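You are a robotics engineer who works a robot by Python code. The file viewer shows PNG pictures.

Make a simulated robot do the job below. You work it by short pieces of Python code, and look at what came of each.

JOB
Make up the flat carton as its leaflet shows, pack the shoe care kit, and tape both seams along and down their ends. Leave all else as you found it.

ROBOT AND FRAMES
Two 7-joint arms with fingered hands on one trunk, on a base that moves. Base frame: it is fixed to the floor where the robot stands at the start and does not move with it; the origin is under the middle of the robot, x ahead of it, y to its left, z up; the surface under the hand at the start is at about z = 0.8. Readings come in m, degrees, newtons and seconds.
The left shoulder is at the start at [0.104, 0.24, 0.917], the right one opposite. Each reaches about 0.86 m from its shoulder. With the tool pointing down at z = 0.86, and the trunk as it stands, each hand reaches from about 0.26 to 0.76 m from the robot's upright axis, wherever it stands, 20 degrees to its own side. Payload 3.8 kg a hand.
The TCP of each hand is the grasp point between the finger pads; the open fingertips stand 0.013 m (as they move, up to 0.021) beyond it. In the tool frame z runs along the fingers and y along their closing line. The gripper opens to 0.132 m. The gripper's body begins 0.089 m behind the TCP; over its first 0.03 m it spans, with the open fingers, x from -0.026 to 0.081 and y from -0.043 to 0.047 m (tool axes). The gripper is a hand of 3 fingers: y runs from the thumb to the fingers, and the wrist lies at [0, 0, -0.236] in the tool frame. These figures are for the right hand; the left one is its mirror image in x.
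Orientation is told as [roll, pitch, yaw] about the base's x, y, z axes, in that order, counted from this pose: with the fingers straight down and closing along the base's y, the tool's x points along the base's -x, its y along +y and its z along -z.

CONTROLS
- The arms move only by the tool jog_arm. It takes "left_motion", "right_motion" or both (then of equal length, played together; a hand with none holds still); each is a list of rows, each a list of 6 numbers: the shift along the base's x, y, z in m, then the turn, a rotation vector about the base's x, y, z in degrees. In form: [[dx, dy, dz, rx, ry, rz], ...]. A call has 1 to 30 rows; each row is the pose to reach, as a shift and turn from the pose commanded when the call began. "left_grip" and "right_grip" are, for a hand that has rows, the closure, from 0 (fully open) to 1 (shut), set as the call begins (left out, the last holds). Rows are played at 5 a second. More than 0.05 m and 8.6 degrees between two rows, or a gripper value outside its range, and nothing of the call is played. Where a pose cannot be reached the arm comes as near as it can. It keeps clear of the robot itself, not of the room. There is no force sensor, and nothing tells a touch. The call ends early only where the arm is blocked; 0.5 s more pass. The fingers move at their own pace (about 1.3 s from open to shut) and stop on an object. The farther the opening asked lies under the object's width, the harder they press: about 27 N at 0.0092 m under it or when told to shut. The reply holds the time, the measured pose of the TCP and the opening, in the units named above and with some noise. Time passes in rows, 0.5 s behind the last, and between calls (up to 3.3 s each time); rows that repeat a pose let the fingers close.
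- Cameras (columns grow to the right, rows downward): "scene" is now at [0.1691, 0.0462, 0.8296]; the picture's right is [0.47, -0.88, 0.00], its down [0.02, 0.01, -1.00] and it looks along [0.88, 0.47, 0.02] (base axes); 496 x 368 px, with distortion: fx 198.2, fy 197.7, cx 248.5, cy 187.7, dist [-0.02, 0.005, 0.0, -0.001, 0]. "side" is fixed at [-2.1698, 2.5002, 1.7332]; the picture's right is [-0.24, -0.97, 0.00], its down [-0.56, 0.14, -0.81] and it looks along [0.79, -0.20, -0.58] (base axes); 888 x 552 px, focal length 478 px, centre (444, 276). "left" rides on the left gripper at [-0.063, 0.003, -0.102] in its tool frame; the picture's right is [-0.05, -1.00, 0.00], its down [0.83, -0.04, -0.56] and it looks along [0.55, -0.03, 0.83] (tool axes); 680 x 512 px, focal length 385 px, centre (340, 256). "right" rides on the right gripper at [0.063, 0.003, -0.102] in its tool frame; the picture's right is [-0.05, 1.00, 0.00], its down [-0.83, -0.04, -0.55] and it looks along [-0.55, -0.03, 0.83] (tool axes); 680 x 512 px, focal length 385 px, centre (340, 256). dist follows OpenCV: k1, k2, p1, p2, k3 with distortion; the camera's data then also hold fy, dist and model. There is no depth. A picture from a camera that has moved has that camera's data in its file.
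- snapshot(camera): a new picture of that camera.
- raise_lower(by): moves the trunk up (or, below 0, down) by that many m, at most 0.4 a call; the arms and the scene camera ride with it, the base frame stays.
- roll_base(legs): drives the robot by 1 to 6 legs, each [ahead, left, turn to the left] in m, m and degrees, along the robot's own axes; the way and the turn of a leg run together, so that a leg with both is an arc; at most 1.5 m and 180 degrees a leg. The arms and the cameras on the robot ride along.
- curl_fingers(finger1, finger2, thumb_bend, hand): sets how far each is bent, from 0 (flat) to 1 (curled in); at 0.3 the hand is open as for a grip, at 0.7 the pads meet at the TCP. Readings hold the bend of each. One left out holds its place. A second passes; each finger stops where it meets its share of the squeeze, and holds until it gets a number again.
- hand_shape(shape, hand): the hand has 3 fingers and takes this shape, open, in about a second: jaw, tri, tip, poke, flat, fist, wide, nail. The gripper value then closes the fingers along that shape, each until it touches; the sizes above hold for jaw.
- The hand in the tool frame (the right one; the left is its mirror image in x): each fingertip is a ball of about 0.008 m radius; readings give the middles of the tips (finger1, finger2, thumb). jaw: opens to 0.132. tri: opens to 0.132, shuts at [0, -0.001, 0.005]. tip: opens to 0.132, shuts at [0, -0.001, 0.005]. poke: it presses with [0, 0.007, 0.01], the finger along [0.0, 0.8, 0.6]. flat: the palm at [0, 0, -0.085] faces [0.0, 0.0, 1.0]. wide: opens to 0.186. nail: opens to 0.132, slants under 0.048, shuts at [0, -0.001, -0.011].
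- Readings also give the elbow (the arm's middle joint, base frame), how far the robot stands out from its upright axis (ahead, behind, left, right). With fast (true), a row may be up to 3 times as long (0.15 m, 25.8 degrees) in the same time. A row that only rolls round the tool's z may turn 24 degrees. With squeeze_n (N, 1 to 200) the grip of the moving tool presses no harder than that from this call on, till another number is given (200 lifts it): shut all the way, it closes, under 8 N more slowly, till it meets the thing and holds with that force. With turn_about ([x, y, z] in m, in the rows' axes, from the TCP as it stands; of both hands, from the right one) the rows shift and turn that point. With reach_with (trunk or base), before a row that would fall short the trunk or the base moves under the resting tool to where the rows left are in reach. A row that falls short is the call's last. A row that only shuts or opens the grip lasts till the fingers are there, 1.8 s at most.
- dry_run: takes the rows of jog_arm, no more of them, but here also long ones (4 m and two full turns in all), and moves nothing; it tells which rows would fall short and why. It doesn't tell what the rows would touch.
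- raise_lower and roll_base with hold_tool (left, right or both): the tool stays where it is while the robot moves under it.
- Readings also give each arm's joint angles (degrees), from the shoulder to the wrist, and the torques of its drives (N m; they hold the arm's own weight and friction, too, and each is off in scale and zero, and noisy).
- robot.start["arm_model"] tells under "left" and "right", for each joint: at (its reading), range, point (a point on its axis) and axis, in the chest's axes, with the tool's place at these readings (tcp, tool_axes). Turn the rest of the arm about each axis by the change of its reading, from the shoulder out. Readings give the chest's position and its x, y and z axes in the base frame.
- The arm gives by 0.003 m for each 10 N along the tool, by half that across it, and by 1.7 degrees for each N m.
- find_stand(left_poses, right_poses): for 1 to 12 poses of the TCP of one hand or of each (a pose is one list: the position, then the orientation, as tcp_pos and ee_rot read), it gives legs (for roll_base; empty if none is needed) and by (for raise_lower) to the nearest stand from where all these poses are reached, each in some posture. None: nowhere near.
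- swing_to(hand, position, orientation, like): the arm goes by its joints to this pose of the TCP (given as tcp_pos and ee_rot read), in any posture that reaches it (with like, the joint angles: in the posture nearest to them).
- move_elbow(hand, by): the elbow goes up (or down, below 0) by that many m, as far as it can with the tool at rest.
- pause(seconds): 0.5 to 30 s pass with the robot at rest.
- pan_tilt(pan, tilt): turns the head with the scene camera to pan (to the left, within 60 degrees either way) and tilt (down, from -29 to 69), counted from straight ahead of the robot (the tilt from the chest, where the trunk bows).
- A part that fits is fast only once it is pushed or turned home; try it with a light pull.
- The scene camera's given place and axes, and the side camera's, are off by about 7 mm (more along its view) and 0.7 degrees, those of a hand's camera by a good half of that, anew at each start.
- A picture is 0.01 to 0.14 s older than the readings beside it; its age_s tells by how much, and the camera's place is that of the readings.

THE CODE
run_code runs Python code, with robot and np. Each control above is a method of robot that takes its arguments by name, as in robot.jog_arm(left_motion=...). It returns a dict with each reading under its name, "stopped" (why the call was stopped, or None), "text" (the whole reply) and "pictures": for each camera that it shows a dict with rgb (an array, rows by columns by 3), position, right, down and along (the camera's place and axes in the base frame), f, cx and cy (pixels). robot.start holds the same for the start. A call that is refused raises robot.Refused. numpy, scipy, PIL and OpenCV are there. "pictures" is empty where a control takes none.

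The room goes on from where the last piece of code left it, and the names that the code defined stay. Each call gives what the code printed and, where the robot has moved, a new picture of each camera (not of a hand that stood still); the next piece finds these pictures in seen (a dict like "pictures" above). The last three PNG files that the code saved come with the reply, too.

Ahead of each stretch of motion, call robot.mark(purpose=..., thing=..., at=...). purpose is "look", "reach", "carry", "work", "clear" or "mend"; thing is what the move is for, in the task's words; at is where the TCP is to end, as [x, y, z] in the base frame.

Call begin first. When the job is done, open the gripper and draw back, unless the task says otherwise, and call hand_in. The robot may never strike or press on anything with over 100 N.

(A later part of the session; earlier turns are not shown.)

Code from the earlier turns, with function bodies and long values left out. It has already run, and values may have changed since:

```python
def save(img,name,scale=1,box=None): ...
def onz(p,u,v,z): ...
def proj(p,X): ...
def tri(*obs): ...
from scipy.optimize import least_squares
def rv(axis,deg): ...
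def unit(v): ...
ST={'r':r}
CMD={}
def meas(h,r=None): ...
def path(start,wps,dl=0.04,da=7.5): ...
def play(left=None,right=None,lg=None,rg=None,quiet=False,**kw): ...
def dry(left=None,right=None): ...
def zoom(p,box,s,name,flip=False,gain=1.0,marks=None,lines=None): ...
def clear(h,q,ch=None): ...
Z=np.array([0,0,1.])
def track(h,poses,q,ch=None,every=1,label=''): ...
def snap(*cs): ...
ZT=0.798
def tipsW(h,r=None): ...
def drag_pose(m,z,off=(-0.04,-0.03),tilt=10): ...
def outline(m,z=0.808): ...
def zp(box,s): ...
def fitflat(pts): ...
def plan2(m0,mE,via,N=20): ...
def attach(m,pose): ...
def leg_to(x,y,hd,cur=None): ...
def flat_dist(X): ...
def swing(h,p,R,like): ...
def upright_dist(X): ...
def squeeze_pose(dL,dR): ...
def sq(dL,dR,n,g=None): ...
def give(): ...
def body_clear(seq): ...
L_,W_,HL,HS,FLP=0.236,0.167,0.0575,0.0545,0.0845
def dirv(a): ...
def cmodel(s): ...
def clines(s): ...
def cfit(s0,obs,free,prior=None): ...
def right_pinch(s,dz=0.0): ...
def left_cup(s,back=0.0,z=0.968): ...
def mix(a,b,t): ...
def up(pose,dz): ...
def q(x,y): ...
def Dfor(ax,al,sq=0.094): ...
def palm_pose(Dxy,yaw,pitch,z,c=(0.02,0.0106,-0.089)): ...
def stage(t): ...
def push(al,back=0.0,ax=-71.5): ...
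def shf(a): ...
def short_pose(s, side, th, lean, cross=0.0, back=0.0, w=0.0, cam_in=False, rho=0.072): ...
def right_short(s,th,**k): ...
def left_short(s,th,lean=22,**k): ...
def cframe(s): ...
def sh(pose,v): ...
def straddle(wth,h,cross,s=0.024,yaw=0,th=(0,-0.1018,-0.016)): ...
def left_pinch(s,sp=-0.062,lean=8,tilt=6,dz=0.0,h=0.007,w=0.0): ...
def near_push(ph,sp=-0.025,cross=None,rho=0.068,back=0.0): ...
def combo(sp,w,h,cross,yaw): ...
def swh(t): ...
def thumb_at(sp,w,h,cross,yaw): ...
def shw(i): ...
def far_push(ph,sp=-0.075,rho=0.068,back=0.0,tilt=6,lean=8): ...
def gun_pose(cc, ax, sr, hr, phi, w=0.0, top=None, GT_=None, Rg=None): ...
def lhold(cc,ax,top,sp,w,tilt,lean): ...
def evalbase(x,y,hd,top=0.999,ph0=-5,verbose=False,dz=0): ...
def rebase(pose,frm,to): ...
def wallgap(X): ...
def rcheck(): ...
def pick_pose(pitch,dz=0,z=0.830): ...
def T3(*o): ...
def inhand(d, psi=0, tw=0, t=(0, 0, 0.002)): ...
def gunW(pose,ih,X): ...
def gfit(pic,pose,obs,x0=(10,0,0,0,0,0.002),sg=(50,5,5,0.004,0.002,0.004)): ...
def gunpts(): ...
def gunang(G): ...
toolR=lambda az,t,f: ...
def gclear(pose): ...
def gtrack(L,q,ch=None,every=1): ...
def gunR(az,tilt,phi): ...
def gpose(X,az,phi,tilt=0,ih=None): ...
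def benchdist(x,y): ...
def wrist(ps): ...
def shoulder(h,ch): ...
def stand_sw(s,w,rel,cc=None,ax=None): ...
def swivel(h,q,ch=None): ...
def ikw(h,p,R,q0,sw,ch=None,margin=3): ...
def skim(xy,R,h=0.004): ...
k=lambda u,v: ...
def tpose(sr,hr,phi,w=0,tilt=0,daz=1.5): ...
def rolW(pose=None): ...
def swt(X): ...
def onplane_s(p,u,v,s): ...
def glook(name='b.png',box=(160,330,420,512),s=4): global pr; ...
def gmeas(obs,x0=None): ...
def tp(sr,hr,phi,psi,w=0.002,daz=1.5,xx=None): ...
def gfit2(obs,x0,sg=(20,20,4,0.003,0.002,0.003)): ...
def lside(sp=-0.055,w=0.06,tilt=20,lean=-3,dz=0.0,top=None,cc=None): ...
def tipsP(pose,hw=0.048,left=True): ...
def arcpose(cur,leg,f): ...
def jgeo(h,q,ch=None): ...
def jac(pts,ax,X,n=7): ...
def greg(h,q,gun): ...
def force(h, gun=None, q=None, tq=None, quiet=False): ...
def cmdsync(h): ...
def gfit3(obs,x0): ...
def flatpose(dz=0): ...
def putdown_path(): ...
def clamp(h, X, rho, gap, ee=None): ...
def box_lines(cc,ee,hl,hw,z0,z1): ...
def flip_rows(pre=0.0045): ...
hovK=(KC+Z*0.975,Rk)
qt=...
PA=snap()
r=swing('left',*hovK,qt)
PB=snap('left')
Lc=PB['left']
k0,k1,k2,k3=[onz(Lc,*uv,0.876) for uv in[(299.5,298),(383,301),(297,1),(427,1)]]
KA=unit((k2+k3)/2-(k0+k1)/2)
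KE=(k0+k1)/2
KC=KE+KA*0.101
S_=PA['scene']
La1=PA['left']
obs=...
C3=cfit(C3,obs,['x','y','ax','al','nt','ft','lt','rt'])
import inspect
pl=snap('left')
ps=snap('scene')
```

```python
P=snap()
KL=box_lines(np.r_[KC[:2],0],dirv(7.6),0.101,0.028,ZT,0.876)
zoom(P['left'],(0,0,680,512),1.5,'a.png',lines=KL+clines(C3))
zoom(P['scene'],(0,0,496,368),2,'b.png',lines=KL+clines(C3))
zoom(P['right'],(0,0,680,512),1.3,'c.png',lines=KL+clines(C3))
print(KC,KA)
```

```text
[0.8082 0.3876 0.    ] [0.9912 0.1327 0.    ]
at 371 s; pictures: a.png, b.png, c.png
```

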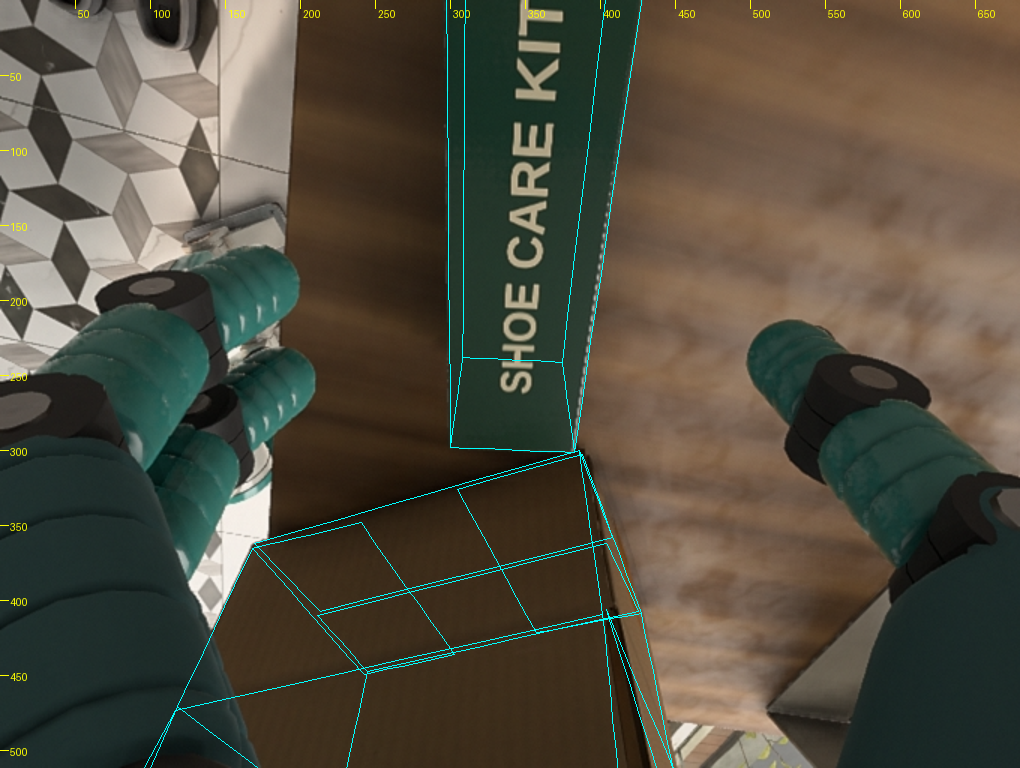

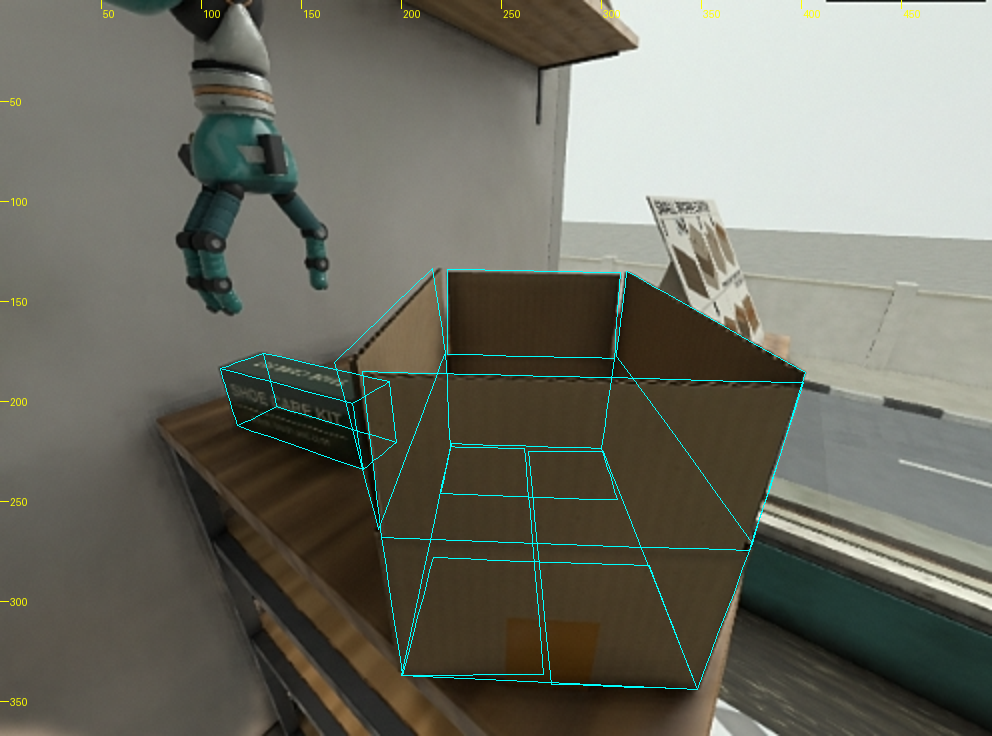

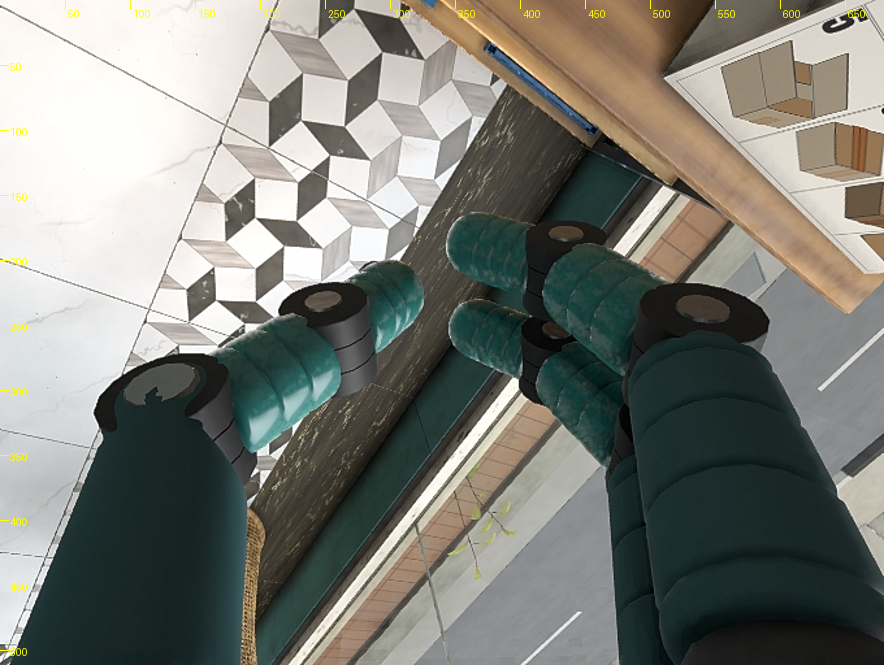

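```python
CT=dict(C3); c,e,far=cframe(CT); TOP=0.9165
print(c,e,far,HL,HS,FLP)
Rk=CMD['left'][1]; print(np.round(Rk,3))
axc=np.degrees(np.arctan2(e[1],e[0])); print(axc)
GZ=0.854
def kR(yaw): return rv(Z,yaw)@Rk
Lg=path(CMD['left'],[((KC[0],KC[1],0.91),Rk),((KC[0],KC[1],GZ),Rk)],0.03)
yT=axc-7.6
wps=[((KC[0],KC[1],GZ+0.02),Rk),((0.803,0.395,0.92),kR(-8)),((0.775,0.42,0.98),kR(-25)),((0.73,0.435,1.04),kR(-45)),((0.675,0.435,1.08),kR(-58)),((0.60,0.41,1.095),kR(yT)),((c[0]+0.01,c[1]+0.005,1.09),kR(yT)),((c[0],c[1],1.07),kR(yT))]
Lc=path(Lg[-1],wps,0.035,7)
def kitpts(pose):
    p,R=pose; Rr=R@Rk.T; ka=Rr@KA; kb=np.cross(Z,ka)
    return np.array([p+ka*a*0.101+kb*b*0.028+Z*z for a in np.linspace(-1,1,9) for b in(-1,1) for z in (ZT-GZ,0.876-GZ)])
M=cmodel(CT); CP=np.array([M[n+'te0']*t+M[n+'te1']*(1-t)-Z*dz for n in 'nrfl' for t in np.linspace(0,1,25) for dz in np.linspace(0,0.2,21)])
q=track('left',Lg,ST['r']['left_joint angles'],every=2)[-1]
qs=track('left',Lc,q,every=2)
print([round(np.linalg.norm(kitpts(P_)[:,None]-CP[None],axis=2).min(),3) for P_ in Lc])
Ld=path(Lc[-1],[((c[0],c[1],0.862),kR(yT))],0.03)
track('left',Ld,qs[-1],every=2)
print(dry(left=Lg+Lc))
```

```text
[0.5143 0.3806 0.8575] [ 0.5182 -0.8552  0.    ] [ 0.8552  0.5182 -0.    ] 0.0575 0.0545 0.0845
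[[-0.991 -0.134 -0.   ]
 [-0.134  0.991 -0.   ]
 [ 0.     0.    -1.   ]]
-58.78569896287322
 0 [ 96.  58. -88.  68. -77.  81.  12.] 0.0 0.0 {'leaf': 0.384, 'shelf': 0.093, 'table': 0.206} elb [0.81 0.69 1.23]
 2 [ 93.  55. -89.  66. -79.  77.  12.] 0.0 0.0 {'leaf': 0.378, 'shelf': 0.127, 'table': 0.163} elb [0.8  0.68 1.21]
 4 [ 88.  52. -90.  63. -80.  72.  11.] 0.0 0.0 {'leaf': 0.376, 'shelf': 0.167, 'table': 0.107} elb [0.8  0.67 1.18]
 0 [ 90.  53. -90.  65. -80.  74.  12.] 0.0 0.0 {'leaf': 0.378, 'shelf': 0.152, 'table': 0.127} elb [0.8  0.68 1.19]
 2 [ 93.  57. -88.  70. -79.  77.   6.] 0.0 0.0 {'leaf': 0.381, 'shelf': 0.119, 'table': 0.173} elb [0.81 0.69 1.22]
 4 [ 97.  62. -87.  79. -78.  81.   0.] 0.0 0.0 {'leaf': 0.382, 'shelf': 0.088, 'table': 0.213} elb [0.82 0.71 1.24]
 6 [100.  64. -85.  85. -77.  84.  -7.] 0.0 0.0 {'leaf': 0.381, 'shelf': 0.055, 'table': 0.253} elb [0.82 0.72 1.26]
 8 [104.  65. -83.  90. -75.  88. -15.] 0.0 0.0 {'leaf': 0.38, 'shelf': 0.023, 'table': 0.293} elb [0.82 0.72 1.28]
 10 [108.  62. -80.  93. -72.  92. -20.] 0.0 0.0 {'leaf': 0.364, 'shelf': 0.022, 'table': 0.333} elb [0.8  0.71 1.3 ]
 12 [111.  55. -79.  92. -71.  93. -20.] 0.0 0.0 {'leaf': 0.327, 'shelf': 0.045, 'table': 0.343} elb [0.78 0.68 1.3 ]
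 14 [113.  48. -79.  89. -71.  93. -18.] 0.0 0.0 {'leaf': 0.297, 'shelf': 0.065, 'table': 0.346} elb [0.75 0.65 1.3 ]
 16 [114.  40. -79.  85. -71.  92. -14.] 0.0 0.0 {'leaf': 0.273, 'shelf': 0.082, 'table': 0.343} elb [0.71 0.62 1.31]
 17 [113.  39. -80.  84. -72.  90. -13.] 0.0 0.0 {'leaf': 0.259, 'shelf': 0.087, 'table': 0.323} elb [0.71 0.61 1.3 ]
[np.float64(0.057), np.float64(0.057), np.float64(0.059), np.float64(0.059), np.float64(0.059), np.float64(0.061), np.float64(0.058), np.float64(0.057), np.float64(0.056), np.float64(0.042), np.float64(0.038), np.float64(0.031), np.float64(0.035), np.float64(0.045), np.float64(0.038), np.float64(0.046), np.float64(0.042), np.float64(0.026)]
 0 [111.  38. -81.  86. -74.  88. -12.] 0.0 0.0 {'leaf': 0.248, 'shelf': 0.091, 'table': 0.293} elb [0.71 0.61 1.28]
 2 [106.  37. -84.  88. -79.  82. -11.] 0.0 0.0 {'leaf': 0.236, 'shelf': 0.105, 'table': 0.234} elb [0.71 0.6  1.25]
 4 [101.  35. -87.  88. -83.  77. -10.] 0.0 0.0 {'leaf': 0.236, 'shelf': 0.123, 'table': 0.174} elb [0.71 0.6  1.22]
 6 [ 96.  32. -90.  85. -88.  73. -10.] 0.0 0.0 {'leaf': 0.239, 'shelf': 0.147, 'table': 0.115} elb [0.71 0.59 1.19]
every row is in reach
left fingertips at the last pose, as now bent (base frame): [[0.568, 0.399, 1.065], [0.555, 0.419, 1.065], [0.466, 0.351, 1.066]]
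at 371 s; pictures: scene, side
```

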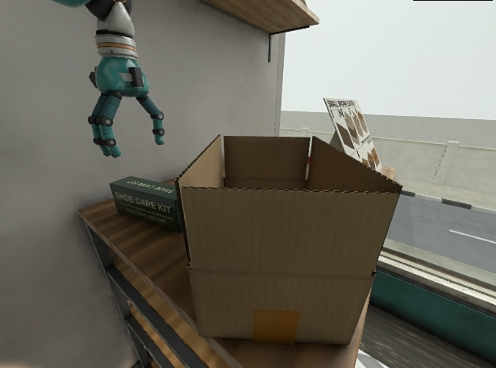

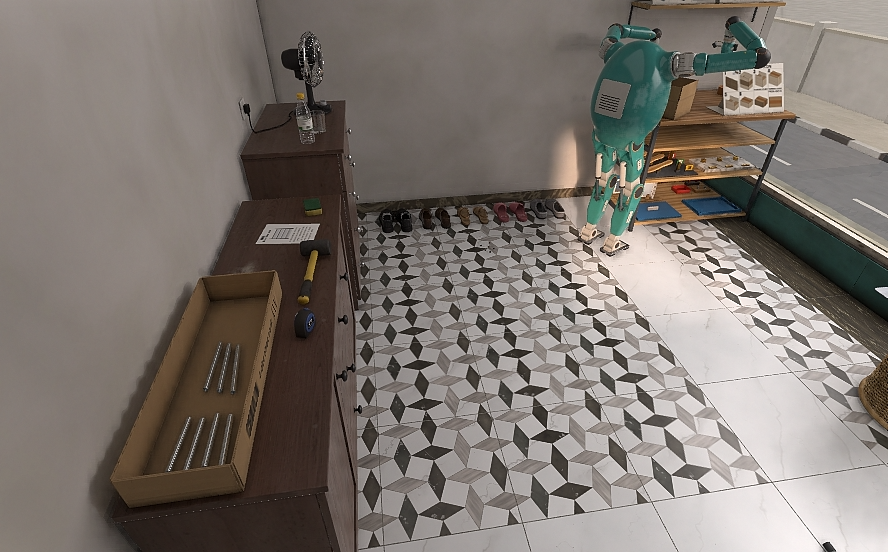

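```python
wps=[((KC[0],KC[1],GZ+0.02),Rk),((0.797,0.40,0.91),kR(-12)),((0.76,0.43,0.95),kR(-35)),((0.71,0.45,0.995),kR(-57)),((0.675,0.45,1.045),kR(yT)),((0.645,0.44,1.08),kR(yT)),((0.59,0.41,1.09),kR(yT)),((c[0]+0.015,c[1]+0.008,1.088),kR(yT)),((c[0],c[1],1.075),kR(yT))]
Lc=path(Lg[-1],wps,0.035,7.5)
qs=track('left',Lc,q,every=1)
print([round(float(np.linalg.norm(kitpts(P_)[:,None]-CP[None],axis=2).min()),3) for P_ in Lc])
```

```text
0 [ 90.  53. -90.  65. -80.  74.  12.] 0.0 0.0 {'leaf': 0.378, 'shelf': 0.152, 'table': 0.127} elb [0.8  0.68 1.19]
 1 [ 91.  56. -89.  69. -80.  75.   8.] 0.0 0.0 {'leaf': 0.38, 'shelf': 0.141, 'table': 0.145} elb [0.81 0.68 1.2 ]
 2 [ 93.  58. -89.  72. -80.  76.   4.] 0.0 0.0 {'leaf': 0.381, 'shelf': 0.127, 'table': 0.163} elb [0.81 0.69 1.21]
 3 [ 93.  59. -88.  76. -80.  77.   1.] 0.0 0.0 {'leaf': 0.381, 'shelf': 0.12, 'table': 0.173} elb [0.81 0.7  1.22]
 4 [ 94.  61. -88.  80. -80.  78.  -3.] 0.0 0.0 {'leaf': 0.382, 'shelf': 0.113, 'table': 0.183} elb [0.82 0.71 1.23]
 5 [ 95.  63. -87.  84. -80.  78.  -6.] 0.0 0.0 {'leaf': 0.383, 'shelf': 0.106, 'table': 0.193} elb [0.82 0.71 1.23]
 6 [ 96.  64. -87.  87. -80.  79.  -9.] 0.0 0.0 {'leaf': 0.384, 'shelf': 0.098, 'table': 0.203} elb [0.82 0.72 1.24]
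 7 [ 97.  65. -86.  91. -79.  80. -13.] 0.0 0.0 {'leaf': 0.381, 'shelf': 0.085, 'table': 0.218} elb [0.82 0.72 1.25]
 8 [ 99.  66. -85.  95. -79.  82. -18.] 0.0 0.0 {'leaf': 0.379, 'shelf': 0.075, 'table': 0.233} elb [0.82 0.72 1.25]
 9 [100.  66. -84.  98. -78.  83. -22.] 0.0 0.0 {'leaf': 0.378, 'shelf': 0.066, 'table': 0.248} elb [0.82 0.73 1.26]
 10 [103.  65. -83.  99. -76.  86. -24.] 0.0 0.0 {'leaf': 0.367, 'shelf': 0.052, 'table': 0.273} elb [0.82 0.72 1.27]
 11 [105.  64. -81.  99. -74.  88. -26.] 0.0 0.0 {'leaf': 0.359, 'shelf': 0.042, 'table': 0.298} elb [0.81 0.72 1.28]
 12 [107.  63. -80.  98. -73.  90. -25.] 0.0 0.0 {'leaf': 0.352, 'shelf': 0.04, 'table': 0.316} elb [0.8  0.71 1.29]
 13 [109.  61. -80.  97. -71.  92. -23.] 0.0 0.0 {'leaf': 0.347, 'shelf': 0.042, 'table': 0.333} elb [0.79 0.7  1.3 ]
 14 [111.  56. -80.  94. -71.  92. -21.] 0.0 0.0 {'leaf': 0.326, 'shelf': 0.051, 'table': 0.338} elb [0.78 0.68 1.3 ]
 15 [112.  51. -80.  91. -71.  92. -19.] 0.0 0.0 {'leaf': 0.306, 'shelf': 0.059, 'table': 0.343} elb [0.76 0.66 1.3 ]
 16 [113.  46. -80.  89. -70.  92. -17.] 0.0 0.0 {'leaf': 0.289, 'shelf': 0.07, 'table': 0.342} elb [0.74 0.64 1.31]
 17 [115.  42. -80.  86. -70.  92. -14.] 0.0 0.0 {'leaf': 0.275, 'shelf': 0.081, 'table': 0.341} elb [0.72 0.62 1.31]
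 18 [114.  39. -80.  84. -71.  90. -14.] 0.0 0.0 {'leaf': 0.261, 'shelf': 0.086, 'table': 0.328} elb [0.71 0.61 1.3 ]
[0.057, 0.057, 0.059, 0.059, 0.06, 0.062, 0.065, 0.064, 0.064, 0.065, 0.059, 0.05, 0.036, 0.032, 0.032, 0.037, 0.038, 0.041, 0.029]
at 371 s; pictures: none, as the robot has not moved
```

```python
robot.mark(purpose='reach',thing='shoe care kit',at=[float(KC[0]),float(KC[1]),GZ])
r=play(left=Lg,quiet=True)
if not ST['bad']:
    r=play(left=[Lg[-1]],lg=0.78,squeeze_n=24)
    print(r['left_fingertips'],r['left_bend']); force('left')
P=snap('left','scene'); zoom(P['left'],(0,0,680,512),1.3,'a.png',lines=KL)
```

```text
left tcp [0.8072 0.3885 0.8534] rpy [0.1, 0.0, 7.8] err mm [-1.   0.9 -0.6] deg 0.1 w 0.0494 
   q [87.7, 52.1, -89.3, 63.5, -80.8, 72.2, 11.7] elb [0.7998, 0.6727, 1.1785] tq [24.32, 3.62, 8.27, -1.32, -0.09, -0.11, -0.02]
t 374.7 stopped None {} chest [0.3059, 0.8091, 1.1763] base [0.3078, 0.7985, -65.8]
[[-0.012, 0.0301, 0.0048], [0.0118, 0.0297, 0.0049], [0.0, -0.0371, 0.004]] [0.57, 0.57, 0.53]
left force s,w,z [-0.5  1.  -7.4]
at 375 s; pictures: scene, left, side, a.png
```

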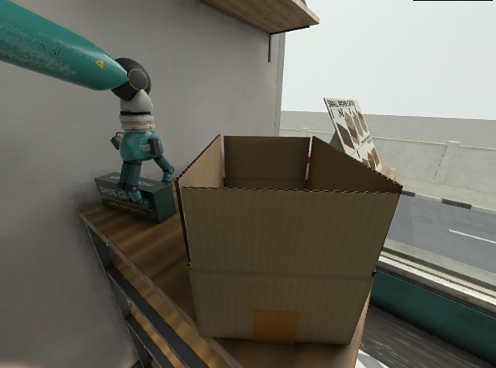

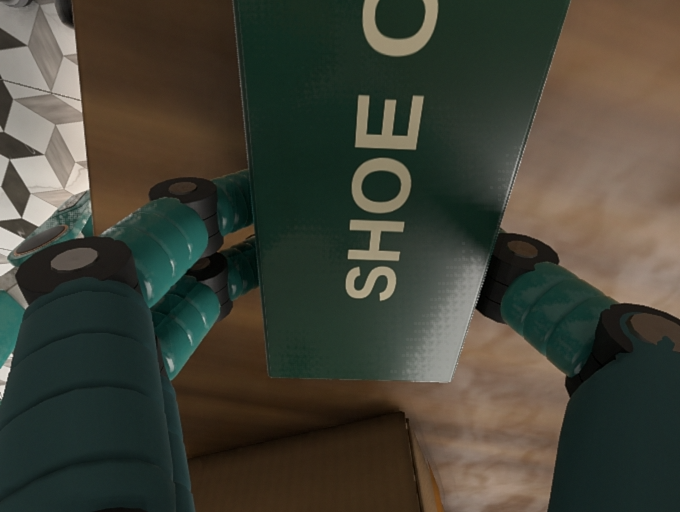

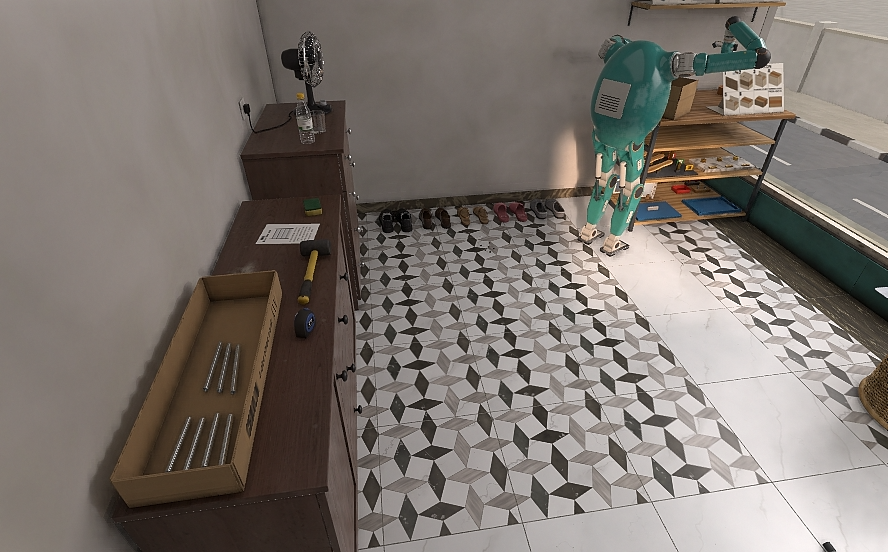

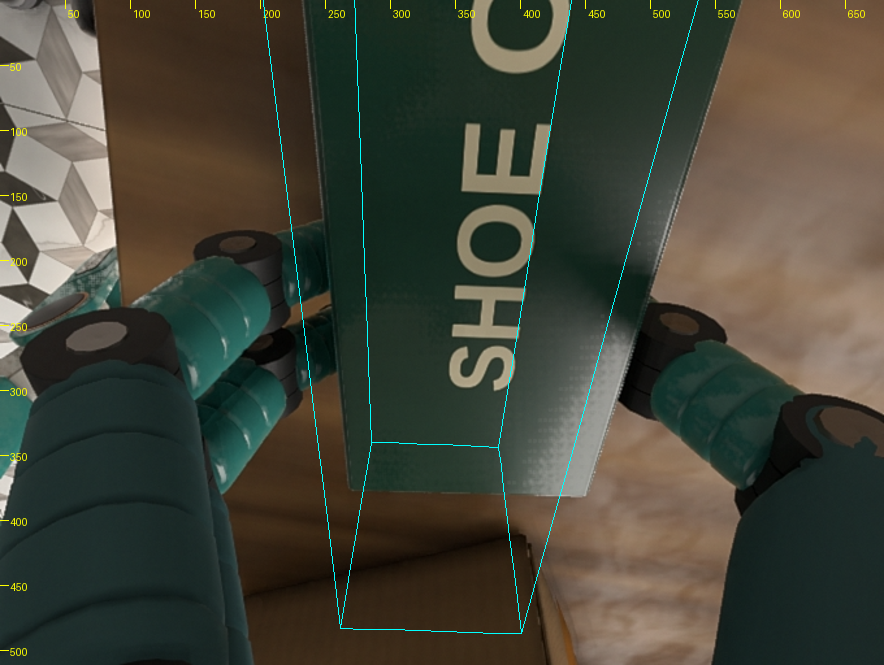

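```python
P2=snap('left','scene'); zoom(P2['scene'],(70,130,210,250),7,'a.png',lines=KL,gain=1.6)
zoom(ps['scene'],(70,130,210,250),7,'b.png',lines=KL,gain=1.6)
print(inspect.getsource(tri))
print(tri([(pl['left'],(300,298)),(P2['left'],(268,377))]),tri([(pl['left'],(383,301)),(P2['left'],(451,381))]))
```

```text
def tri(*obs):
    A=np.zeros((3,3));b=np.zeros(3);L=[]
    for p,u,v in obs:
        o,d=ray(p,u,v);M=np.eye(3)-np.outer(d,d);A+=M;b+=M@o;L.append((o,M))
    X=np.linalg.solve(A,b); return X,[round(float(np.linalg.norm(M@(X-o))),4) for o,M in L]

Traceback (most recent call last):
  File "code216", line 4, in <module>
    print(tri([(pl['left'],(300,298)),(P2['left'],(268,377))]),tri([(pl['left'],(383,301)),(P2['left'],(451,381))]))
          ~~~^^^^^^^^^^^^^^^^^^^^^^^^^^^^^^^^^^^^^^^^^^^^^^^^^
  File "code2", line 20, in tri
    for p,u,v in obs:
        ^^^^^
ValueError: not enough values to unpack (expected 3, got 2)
at 375 s; pictures: a.png, b.png
```

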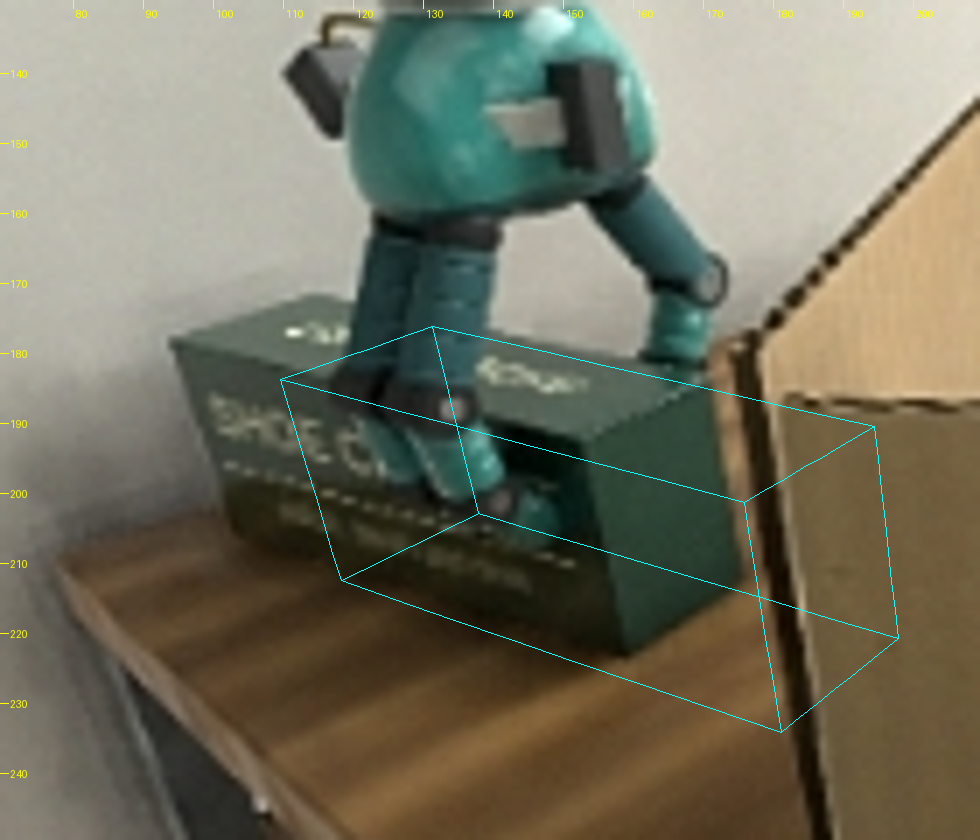

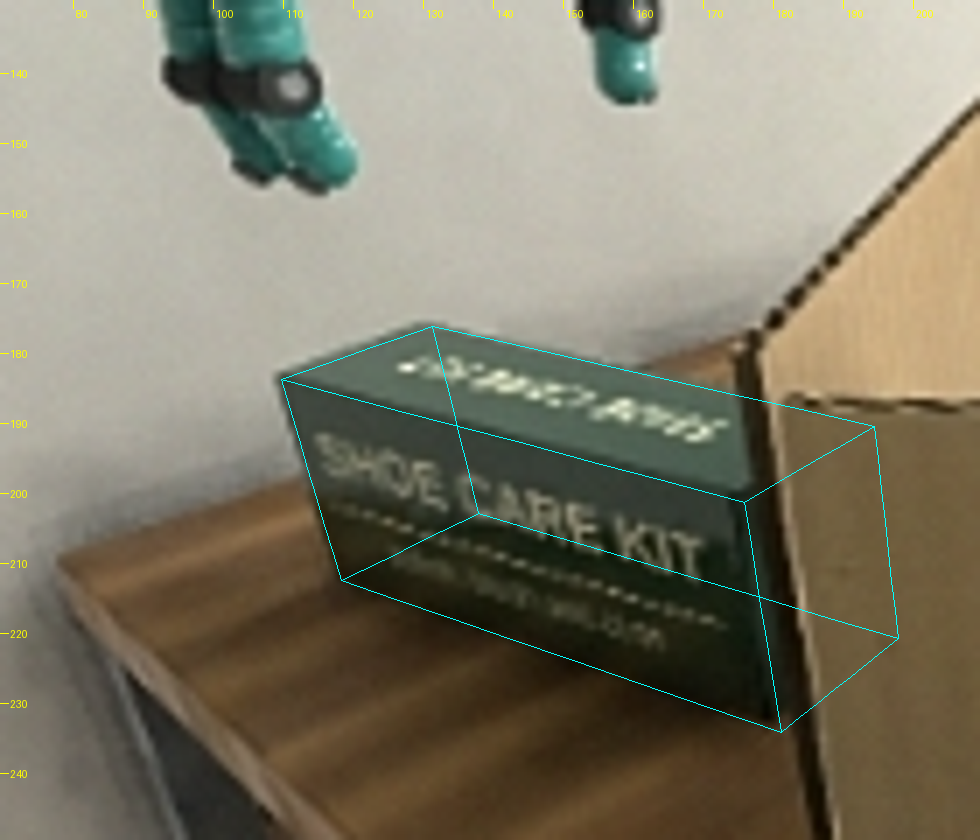

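```python
def kcorn(x,dims=(0.101,0.028,0.039)):
    Rr=rv(Z,x[3])@rv([0,1,0],x[4])@rv([1,0,0],x[5]); return {(a,b,d):x[:3]+Rr@np.array([a*dims[0],b*dims[1],d*dims[2]]) for a in(-1,1) for b in(-1,1) for d in(-1,1)}
def klines(x):
    K=kcorn(x); o=[(-1,-1),(1,-1),(1,1),(-1,1),(-1,-1)]
    return [[K[a,b,d] for a,b in o] for d in(-1,1)]+[[K[a,b,-1],K[a,b,1]] for a,b in o[:4]]
S_=P2['scene']; Lf=P2['left']
obs=[(S_,(1,1,1),(94.1,178.4)),(S_,(1,-1,1),(115.9,171.4)),(S_,(-1,1,1),(153.5,192.8)),(S_,(-1,-1,1),(171.2,184.5)),(S_,(-1,1,-1),(158.8,223.4)),(S_,(-1,-1,-1),(175.5,212.4)),(Lf,(-1,1,1),(268,377)),(Lf,(-1,-1,1),(451,381))]
def F(x):
    K=kcorn(x); return np.concatenate([(proj(p,K[k])-np.array(uv))*(1 if p is S_ else 0.25) for p,k,uv in obs])
o=least_squares(F,[0.85,0.39,0.837,7.6,0,0],x_scale=[.001,.001,.001,1,1,1]); KX=o.x; print(np.round(KX,4),np.round(o.fun,1))
zoom(S_,(70,130,210,250),7,'a.png',lines=klines(KX),gain=1.6); zoom(Lf,(0,0,680,512),1.3,'b.png',lines=klines(KX))
print(max(k[0]-0.083*k[1] for k in kcorn(KX).values()))
```

```text
[0.8766 0.3921 0.8384 7.9917 0.2186 1.0736] [-0.2 -0.5 -0.2  0.2 -0.8 -0.3  1.1 -0.9 -0.   0.7  1.1  0.4 -0.4 -0.1  0.2 -0.3]
0.9493686273844302
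at 375 s; pictures: a.png, b.png
```

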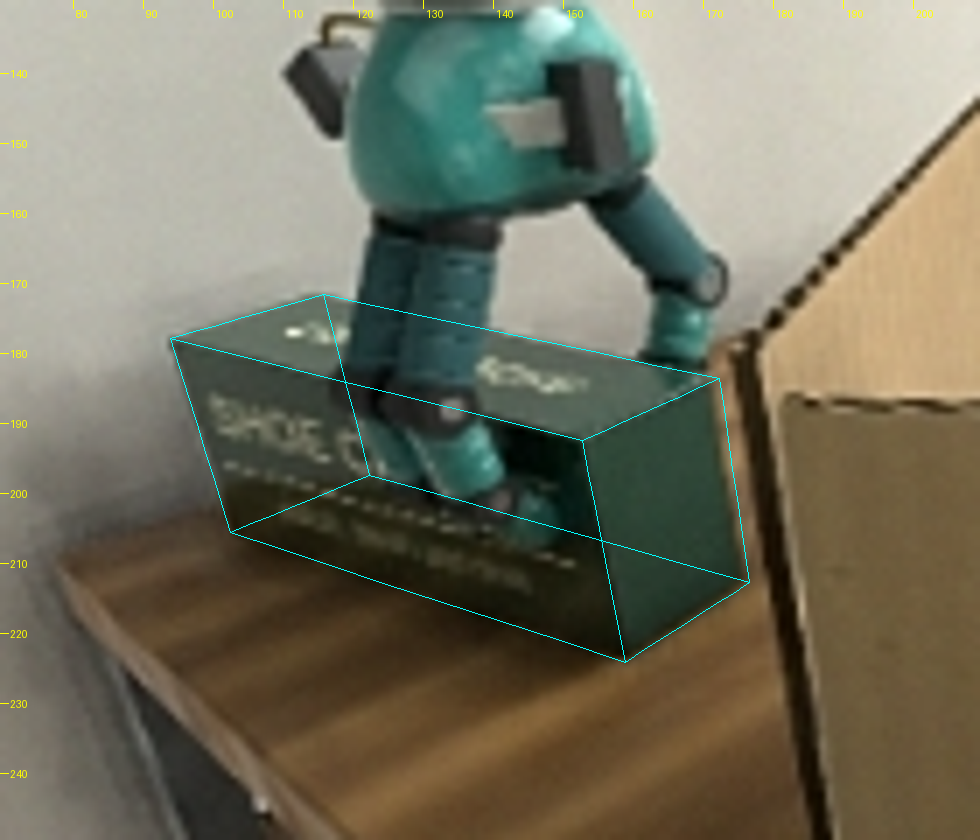

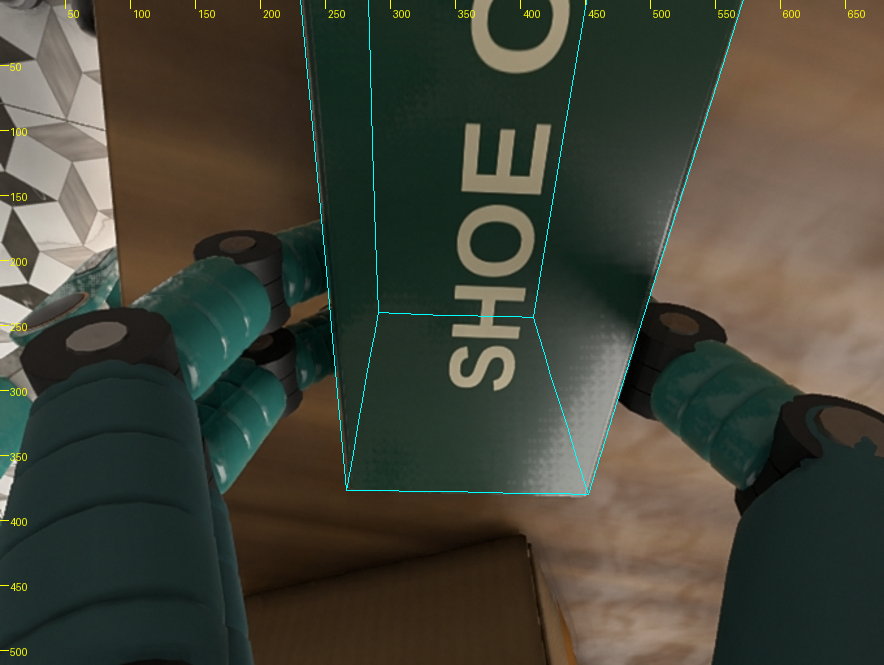

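```python
KC=np.array([KX[0],KX[1],0]); Rk2=rv(Z,0.3)@Rk
tgt=(np.array([KX[0],KX[1],GZ]),Rk2)
L2=path(CMD['left'],[tgt],0.025)
print(dry(left=L2)); track('left',L2,ST['r']['left_joint angles'])
if dry(left=L2).startswith('every'):
    robot.mark(purpose='mend',thing='shoe care kit',at=[float(x) for x in tgt[0]])
    play(left=[CMD['left']],lg=0.55,quiet=True)
    play(left=L2)
P3=snap('left','scene'); zoom(P3['scene'],(60,130,200,250),7,'a.png',lines=klines(KX),gain=1.6); zoom(P3['left'],(0,0,680,512),1.3,'b.png',lines=klines(KX)); force('left')
```

```text
every row is in reach
left fingertips at the last pose, as now bent (base frame): [[0.884, 0.423, 0.849], [0.861, 0.419, 0.849], [0.882, 0.355, 0.85]]
 0 [ 87.  52. -89.  59. -80.  73.   7.] 0.0 0.0 {'leaf': 0.392, 'shelf': 0.17, 'table': 0.107} elb [0.8  0.67 1.17]
 1 [ 86.  52. -88.  54. -79.  73.   3.] 0.0 0.0 {'leaf': 0.409, 'shelf': 0.172, 'table': 0.107} elb [0.8  0.67 1.17]
 2 [ 86.  50. -88.  48. -78.  74.  -3.] 0.0 0.0 {'leaf': 0.427, 'shelf': 0.174, 'table': 0.107} elb [0.8  0.67 1.17]
left tcp [0.8773 0.3924 0.8533] rpy [0.1, 0.1, 7.7] err mm [ 0.7  0.3 -0.7] deg 0.3 w 0.0812 
   q [85.6, 50.3, -87.4, 47.3, -78.2, 74.3, -3.3] elb [0.7949, 0.6669, 1.1649] tq [23.48, 4.64, 6.11, -0.84, -0.12, -0.17, 0.12]
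t 377.1 stopped None {} chest [0.3059, 0.8091, 1.1763] base [0.3078, 0.7985, -65.8]
left force s,w,z [-0.8  0.9 -4.7]
at 377 s; pictures: scene, left, side, a.png, b.png
```

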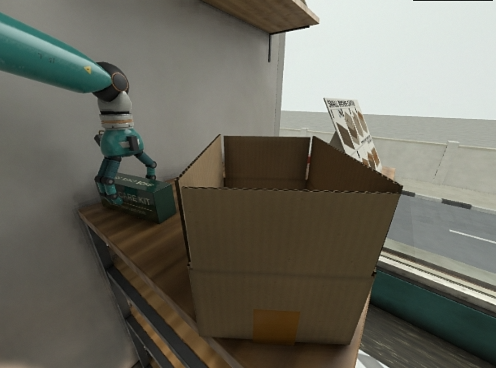

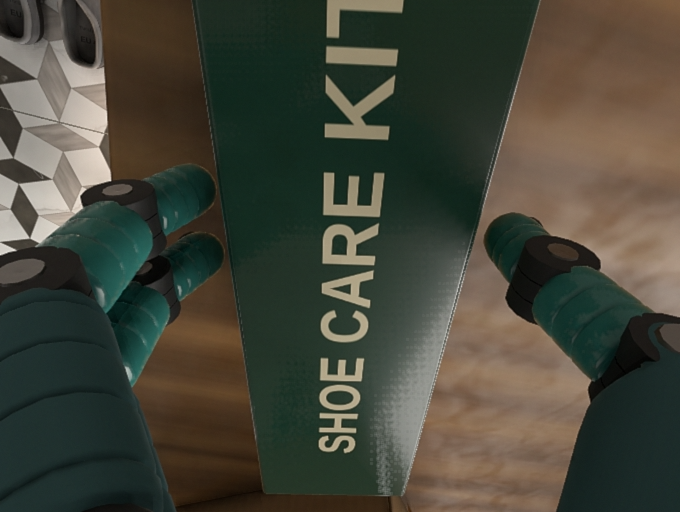

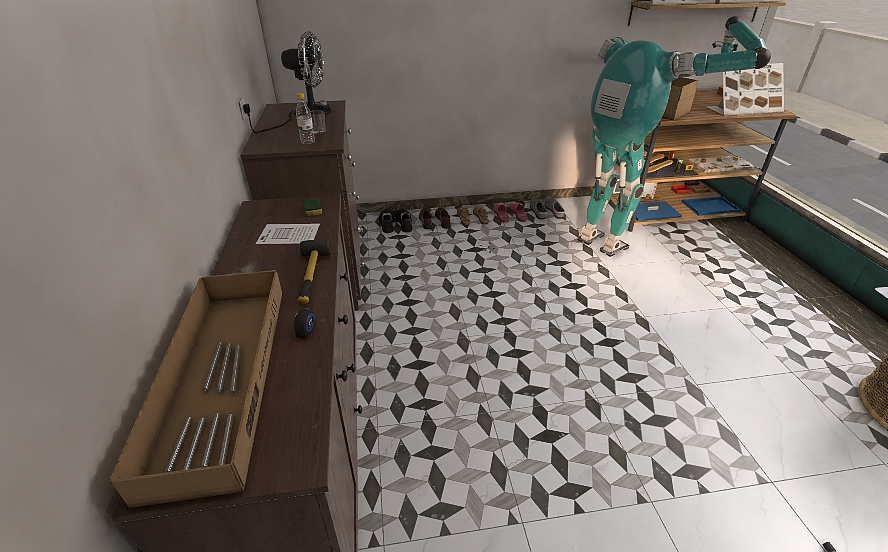

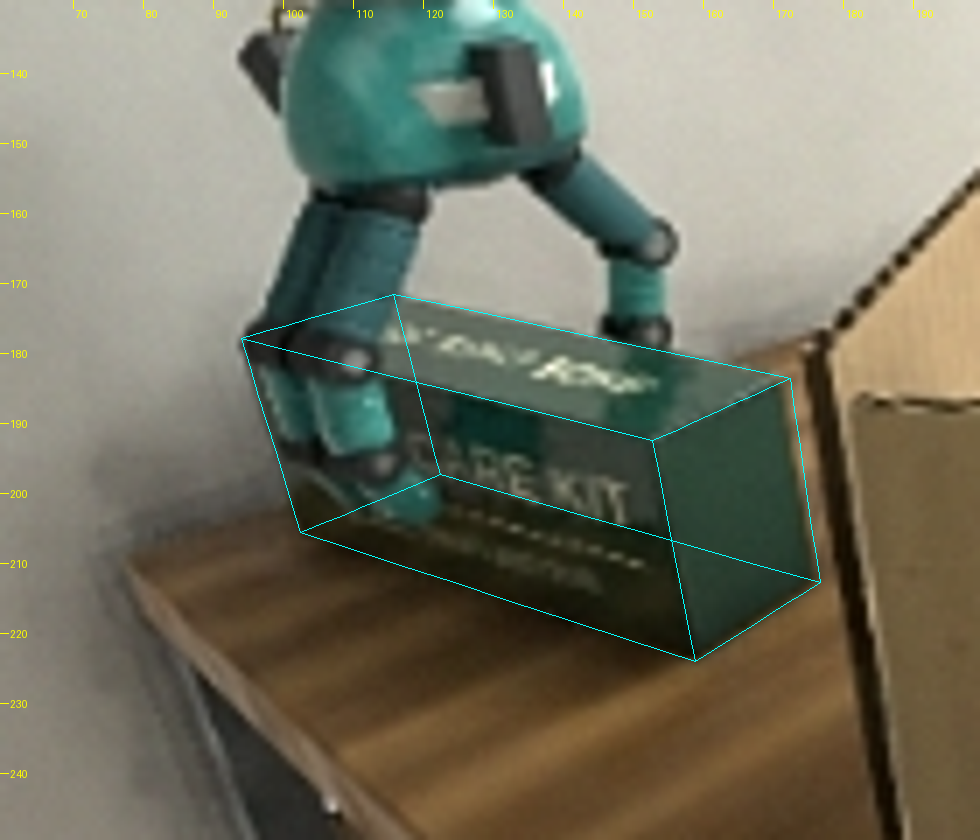

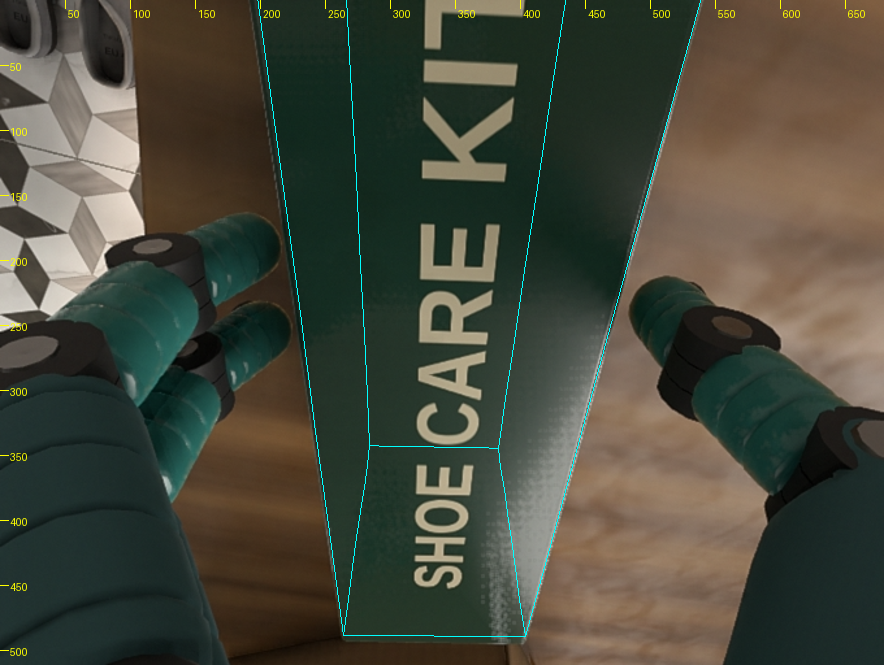

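```python
robot.mark(purpose='reach',thing='shoe care kit',at=[float(x) for x in tgt[0]])
r=play(left=[CMD['left']],lg=0.78,squeeze_n=24); force('left'); print(r['left_fingertips'])
P3=snap('left'); zoom(P3['left'],(0,0,680,512),1.3,'b.png',lines=klines(KX))
wps=[((KC[0]-0.002,KC[1],GZ+0.02),Rk2),((0.84,0.40,0.905),kR(-8)),((0.77,0.43,0.945),kR(-33)),((0.71,0.45,0.995),kR(-57)),((0.675,0.45,1.045),kR(yT)),((0.645,0.44,1.08),kR(yT)),((0.59,0.41,1.09),kR(yT)),((c[0]+0.015,c[1]+0.008,1.088),kR(yT)),((c[0],c[1],1.075),kR(yT))]
Lc=path(CMD['left'],wps,0.035,7.5)
qs=track('left',Lc,ST['r']['left_joint angles'],every=2)
print([round(float(np.linalg.norm(kitpts(P_)[:,None]-CP[None],axis=2).min()),3) for P_ in Lc]); print(dry(left=Lc))
```

```text
left tcp [0.8769 0.3919 0.852 ] rpy [0.1, 0.0, 7.7] err mm [ 0.3 -0.2 -2. ] deg 0.3 w 0.0501 
   q [85.5, 50.3, -87.5, 47.5, -78.3, 74.2, -3.1] elb [0.7949, 0.6669, 1.1649] tq [25.5, 4.56, 7.16, -1.68, -0.02, 0.05, 0.02]
t 378.8 stopped None {} chest [0.306, 0.809, 1.1763] base [0.3078, 0.7985, -65.8]
left force s,w,z [ 0.1  1.  -9. ]
[[-0.0117, 0.0345, 0.005], [0.0129, 0.033, 0.0048], [-0.0001, -0.0328, 0.0037]]
 0 [ 87.  52. -87.  50. -78.  76.  -1.] 0.0 0.0 {'leaf': 0.427, 'shelf': 0.16, 'table': 0.127} elb [0.8  0.67 1.18]
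 2 [ 90.  57. -87.  64. -79.  77.  -0.] 0.0 0.0 {'leaf': 0.409, 'shelf': 0.134, 'table': 0.158} elb [0.81 0.69 1.2 ]
 4 [ 92.  61. -87.  76. -80.  78.  -4.] 0.0 0.0 {'leaf': 0.398, 'shelf': 0.119, 'table': 0.178} elb [0.82 0.71 1.22]
 6 [ 94.  64. -86.  86. -81.  79.  -9.] 0.0 0.0 {'leaf': 0.389, 'shelf': 0.103, 'table': 0.198} elb [0.82 0.72 1.23]
 8 [ 97.  65. -84.  92. -80.  82. -15.] 0.0 0.0 {'leaf': 0.382, 'shelf': 0.083, 'table': 0.223} elb [0.82 0.72 1.25]
 10 [ 99.  66. -83.  98. -79.  84. -21.] 0.0 0.0 {'leaf': 0.378, 'shelf': 0.067, 'table': 0.248} elb [0.82 0.73 1.26]
 12 [104.  64. -80.  99. -75.  89. -26.] 0.0 0.0 {'leaf': 0.359, 'shelf': 0.043, 'table': 0.298} elb [0.81 0.72 1.28]
 14 [109.  60. -78.  97. -72.  92. -23.] 0.0 0.0 {'leaf': 0.347, 'shelf': 0.042, 'table': 0.333} elb [0.8 0.7 1.3]
 16 [112.  51. -78.  91. -71.  93. -19.] 0.0 0.0 {'leaf': 0.306, 'shelf': 0.059, 'table': 0.343} elb [0.76 0.66 1.3 ]
 18 [114.  41. -79.  86. -71.  92. -14.] 0.0 0.0 {'leaf': 0.275, 'shelf': 0.08, 'table': 0.341} elb [0.72 0.62 1.3 ]
 19 [113.  39. -79.  84. -72.  91. -13.] 0.0 0.0 {'leaf': 0.261, 'shelf': 0.086, 'table': 0.328} elb [0.71 0.61 1.3 ]
[0.123, 0.106, 0.093, 0.086, 0.08, 0.075, 0.071, 0.068, 0.067, 0.066, 0.065, 0.059, 0.05, 0.036, 0.032, 0.032, 0.037, 0.038, 0.041, 0.029]
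every row is in reach
left fingertips at the last pose, as now bent (base frame): [[0.55, 0.388, 1.07], [0.536, 0.408, 1.07], [0.486, 0.363, 1.071]]
at 379 s; pictures: scene, left, side, b.png
```

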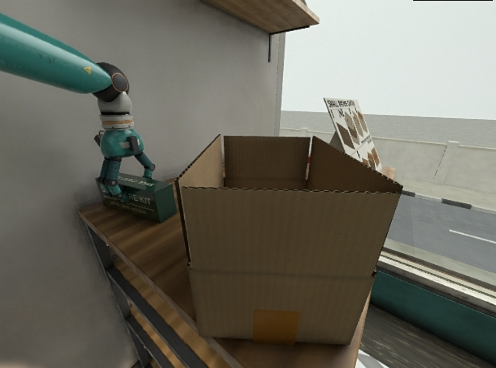

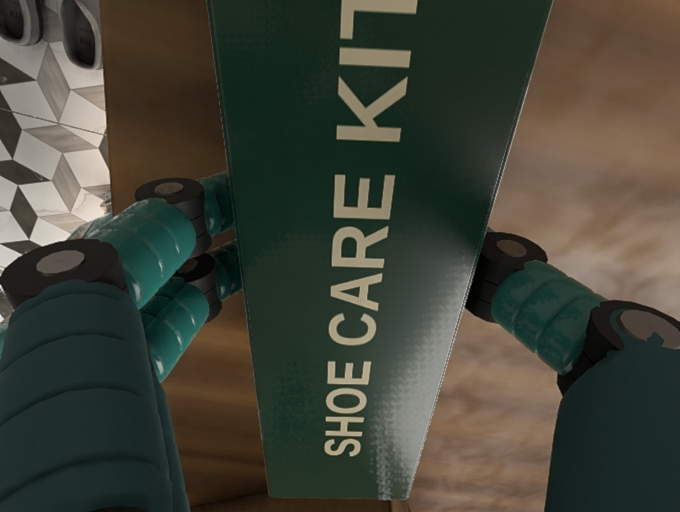

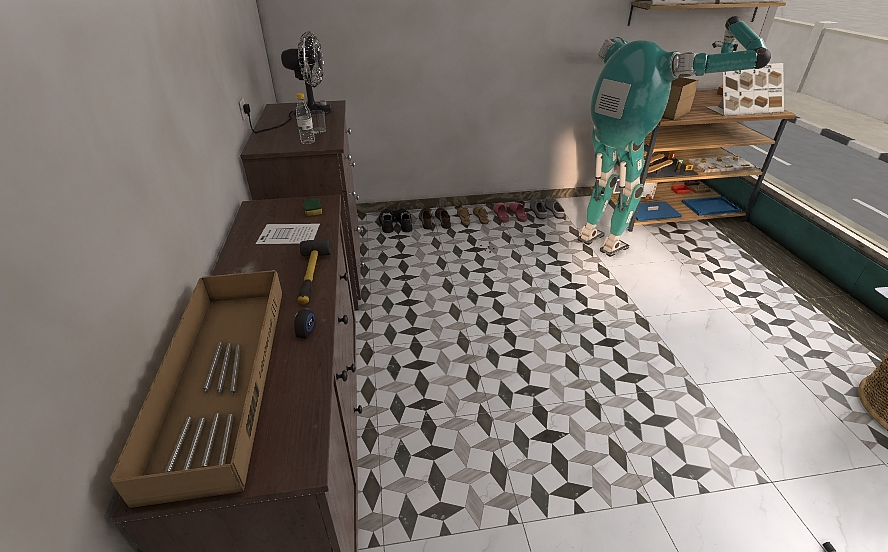

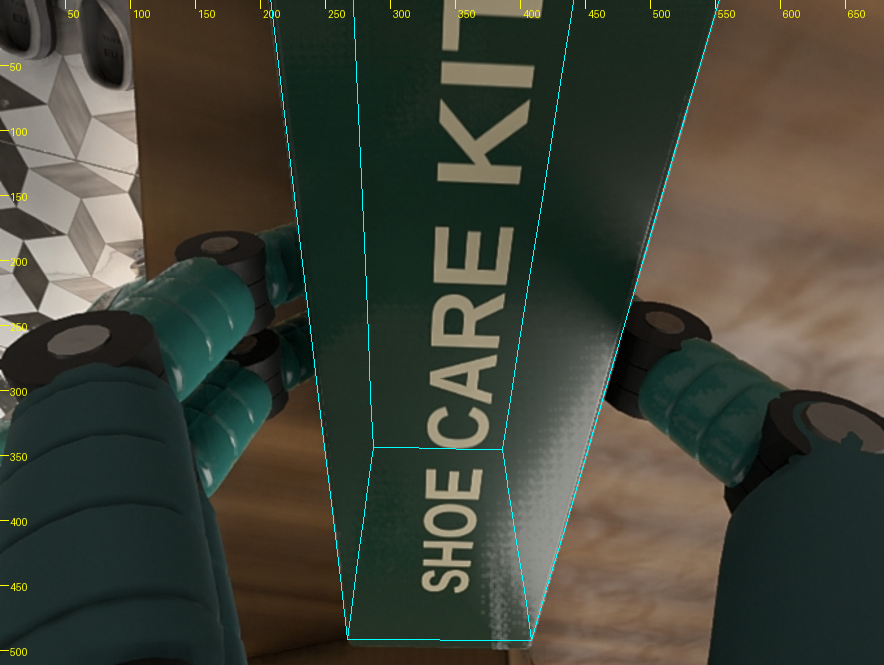

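```python
robot.mark(purpose='carry',thing='shoe care kit',at=[float(c[0]),float(c[1]),0.862])
G0=meas('left')
def kit_now(pose=None):
    p,R=pose or meas('left'); Rr=R@G0[1].T; K=klines(KX); return [[p+Rr@(X-G0[0]) for X in L] for L in K]
play(left=Lc[:12]); force('left')
P3=snap('left','scene'); zoom(P3['scene'],(60,40,300,250),4,'a.png',lines=kit_now(),gain=1.3); zoom(P3['left'],(0,0,680,512),1.3,'b.png',lines=kit_now())
```

```text
left tcp [0.6925 0.4502 1.0212] rpy [0.2, -0.1, -53.9] err mm [0.  0.2 1.2] deg 0.2 w 0.05 
   q [101.7, 65.2, -81.3, 98.9, -76.7, 86.6, -23.5] elb [0.8185, 0.7227, 1.2693] tq [20.64, 2.72, 10.61, -1.85, 0.01, -0.09, 0.07]
t 381.8 stopped None {} chest [0.3062, 0.8087, 1.1773] base [0.3079, 0.7985, -65.8]
left force s,w,z [-0.   0.9 -9.1]
at 382 s; pictures: scene, left, side, a.png, b.png
```

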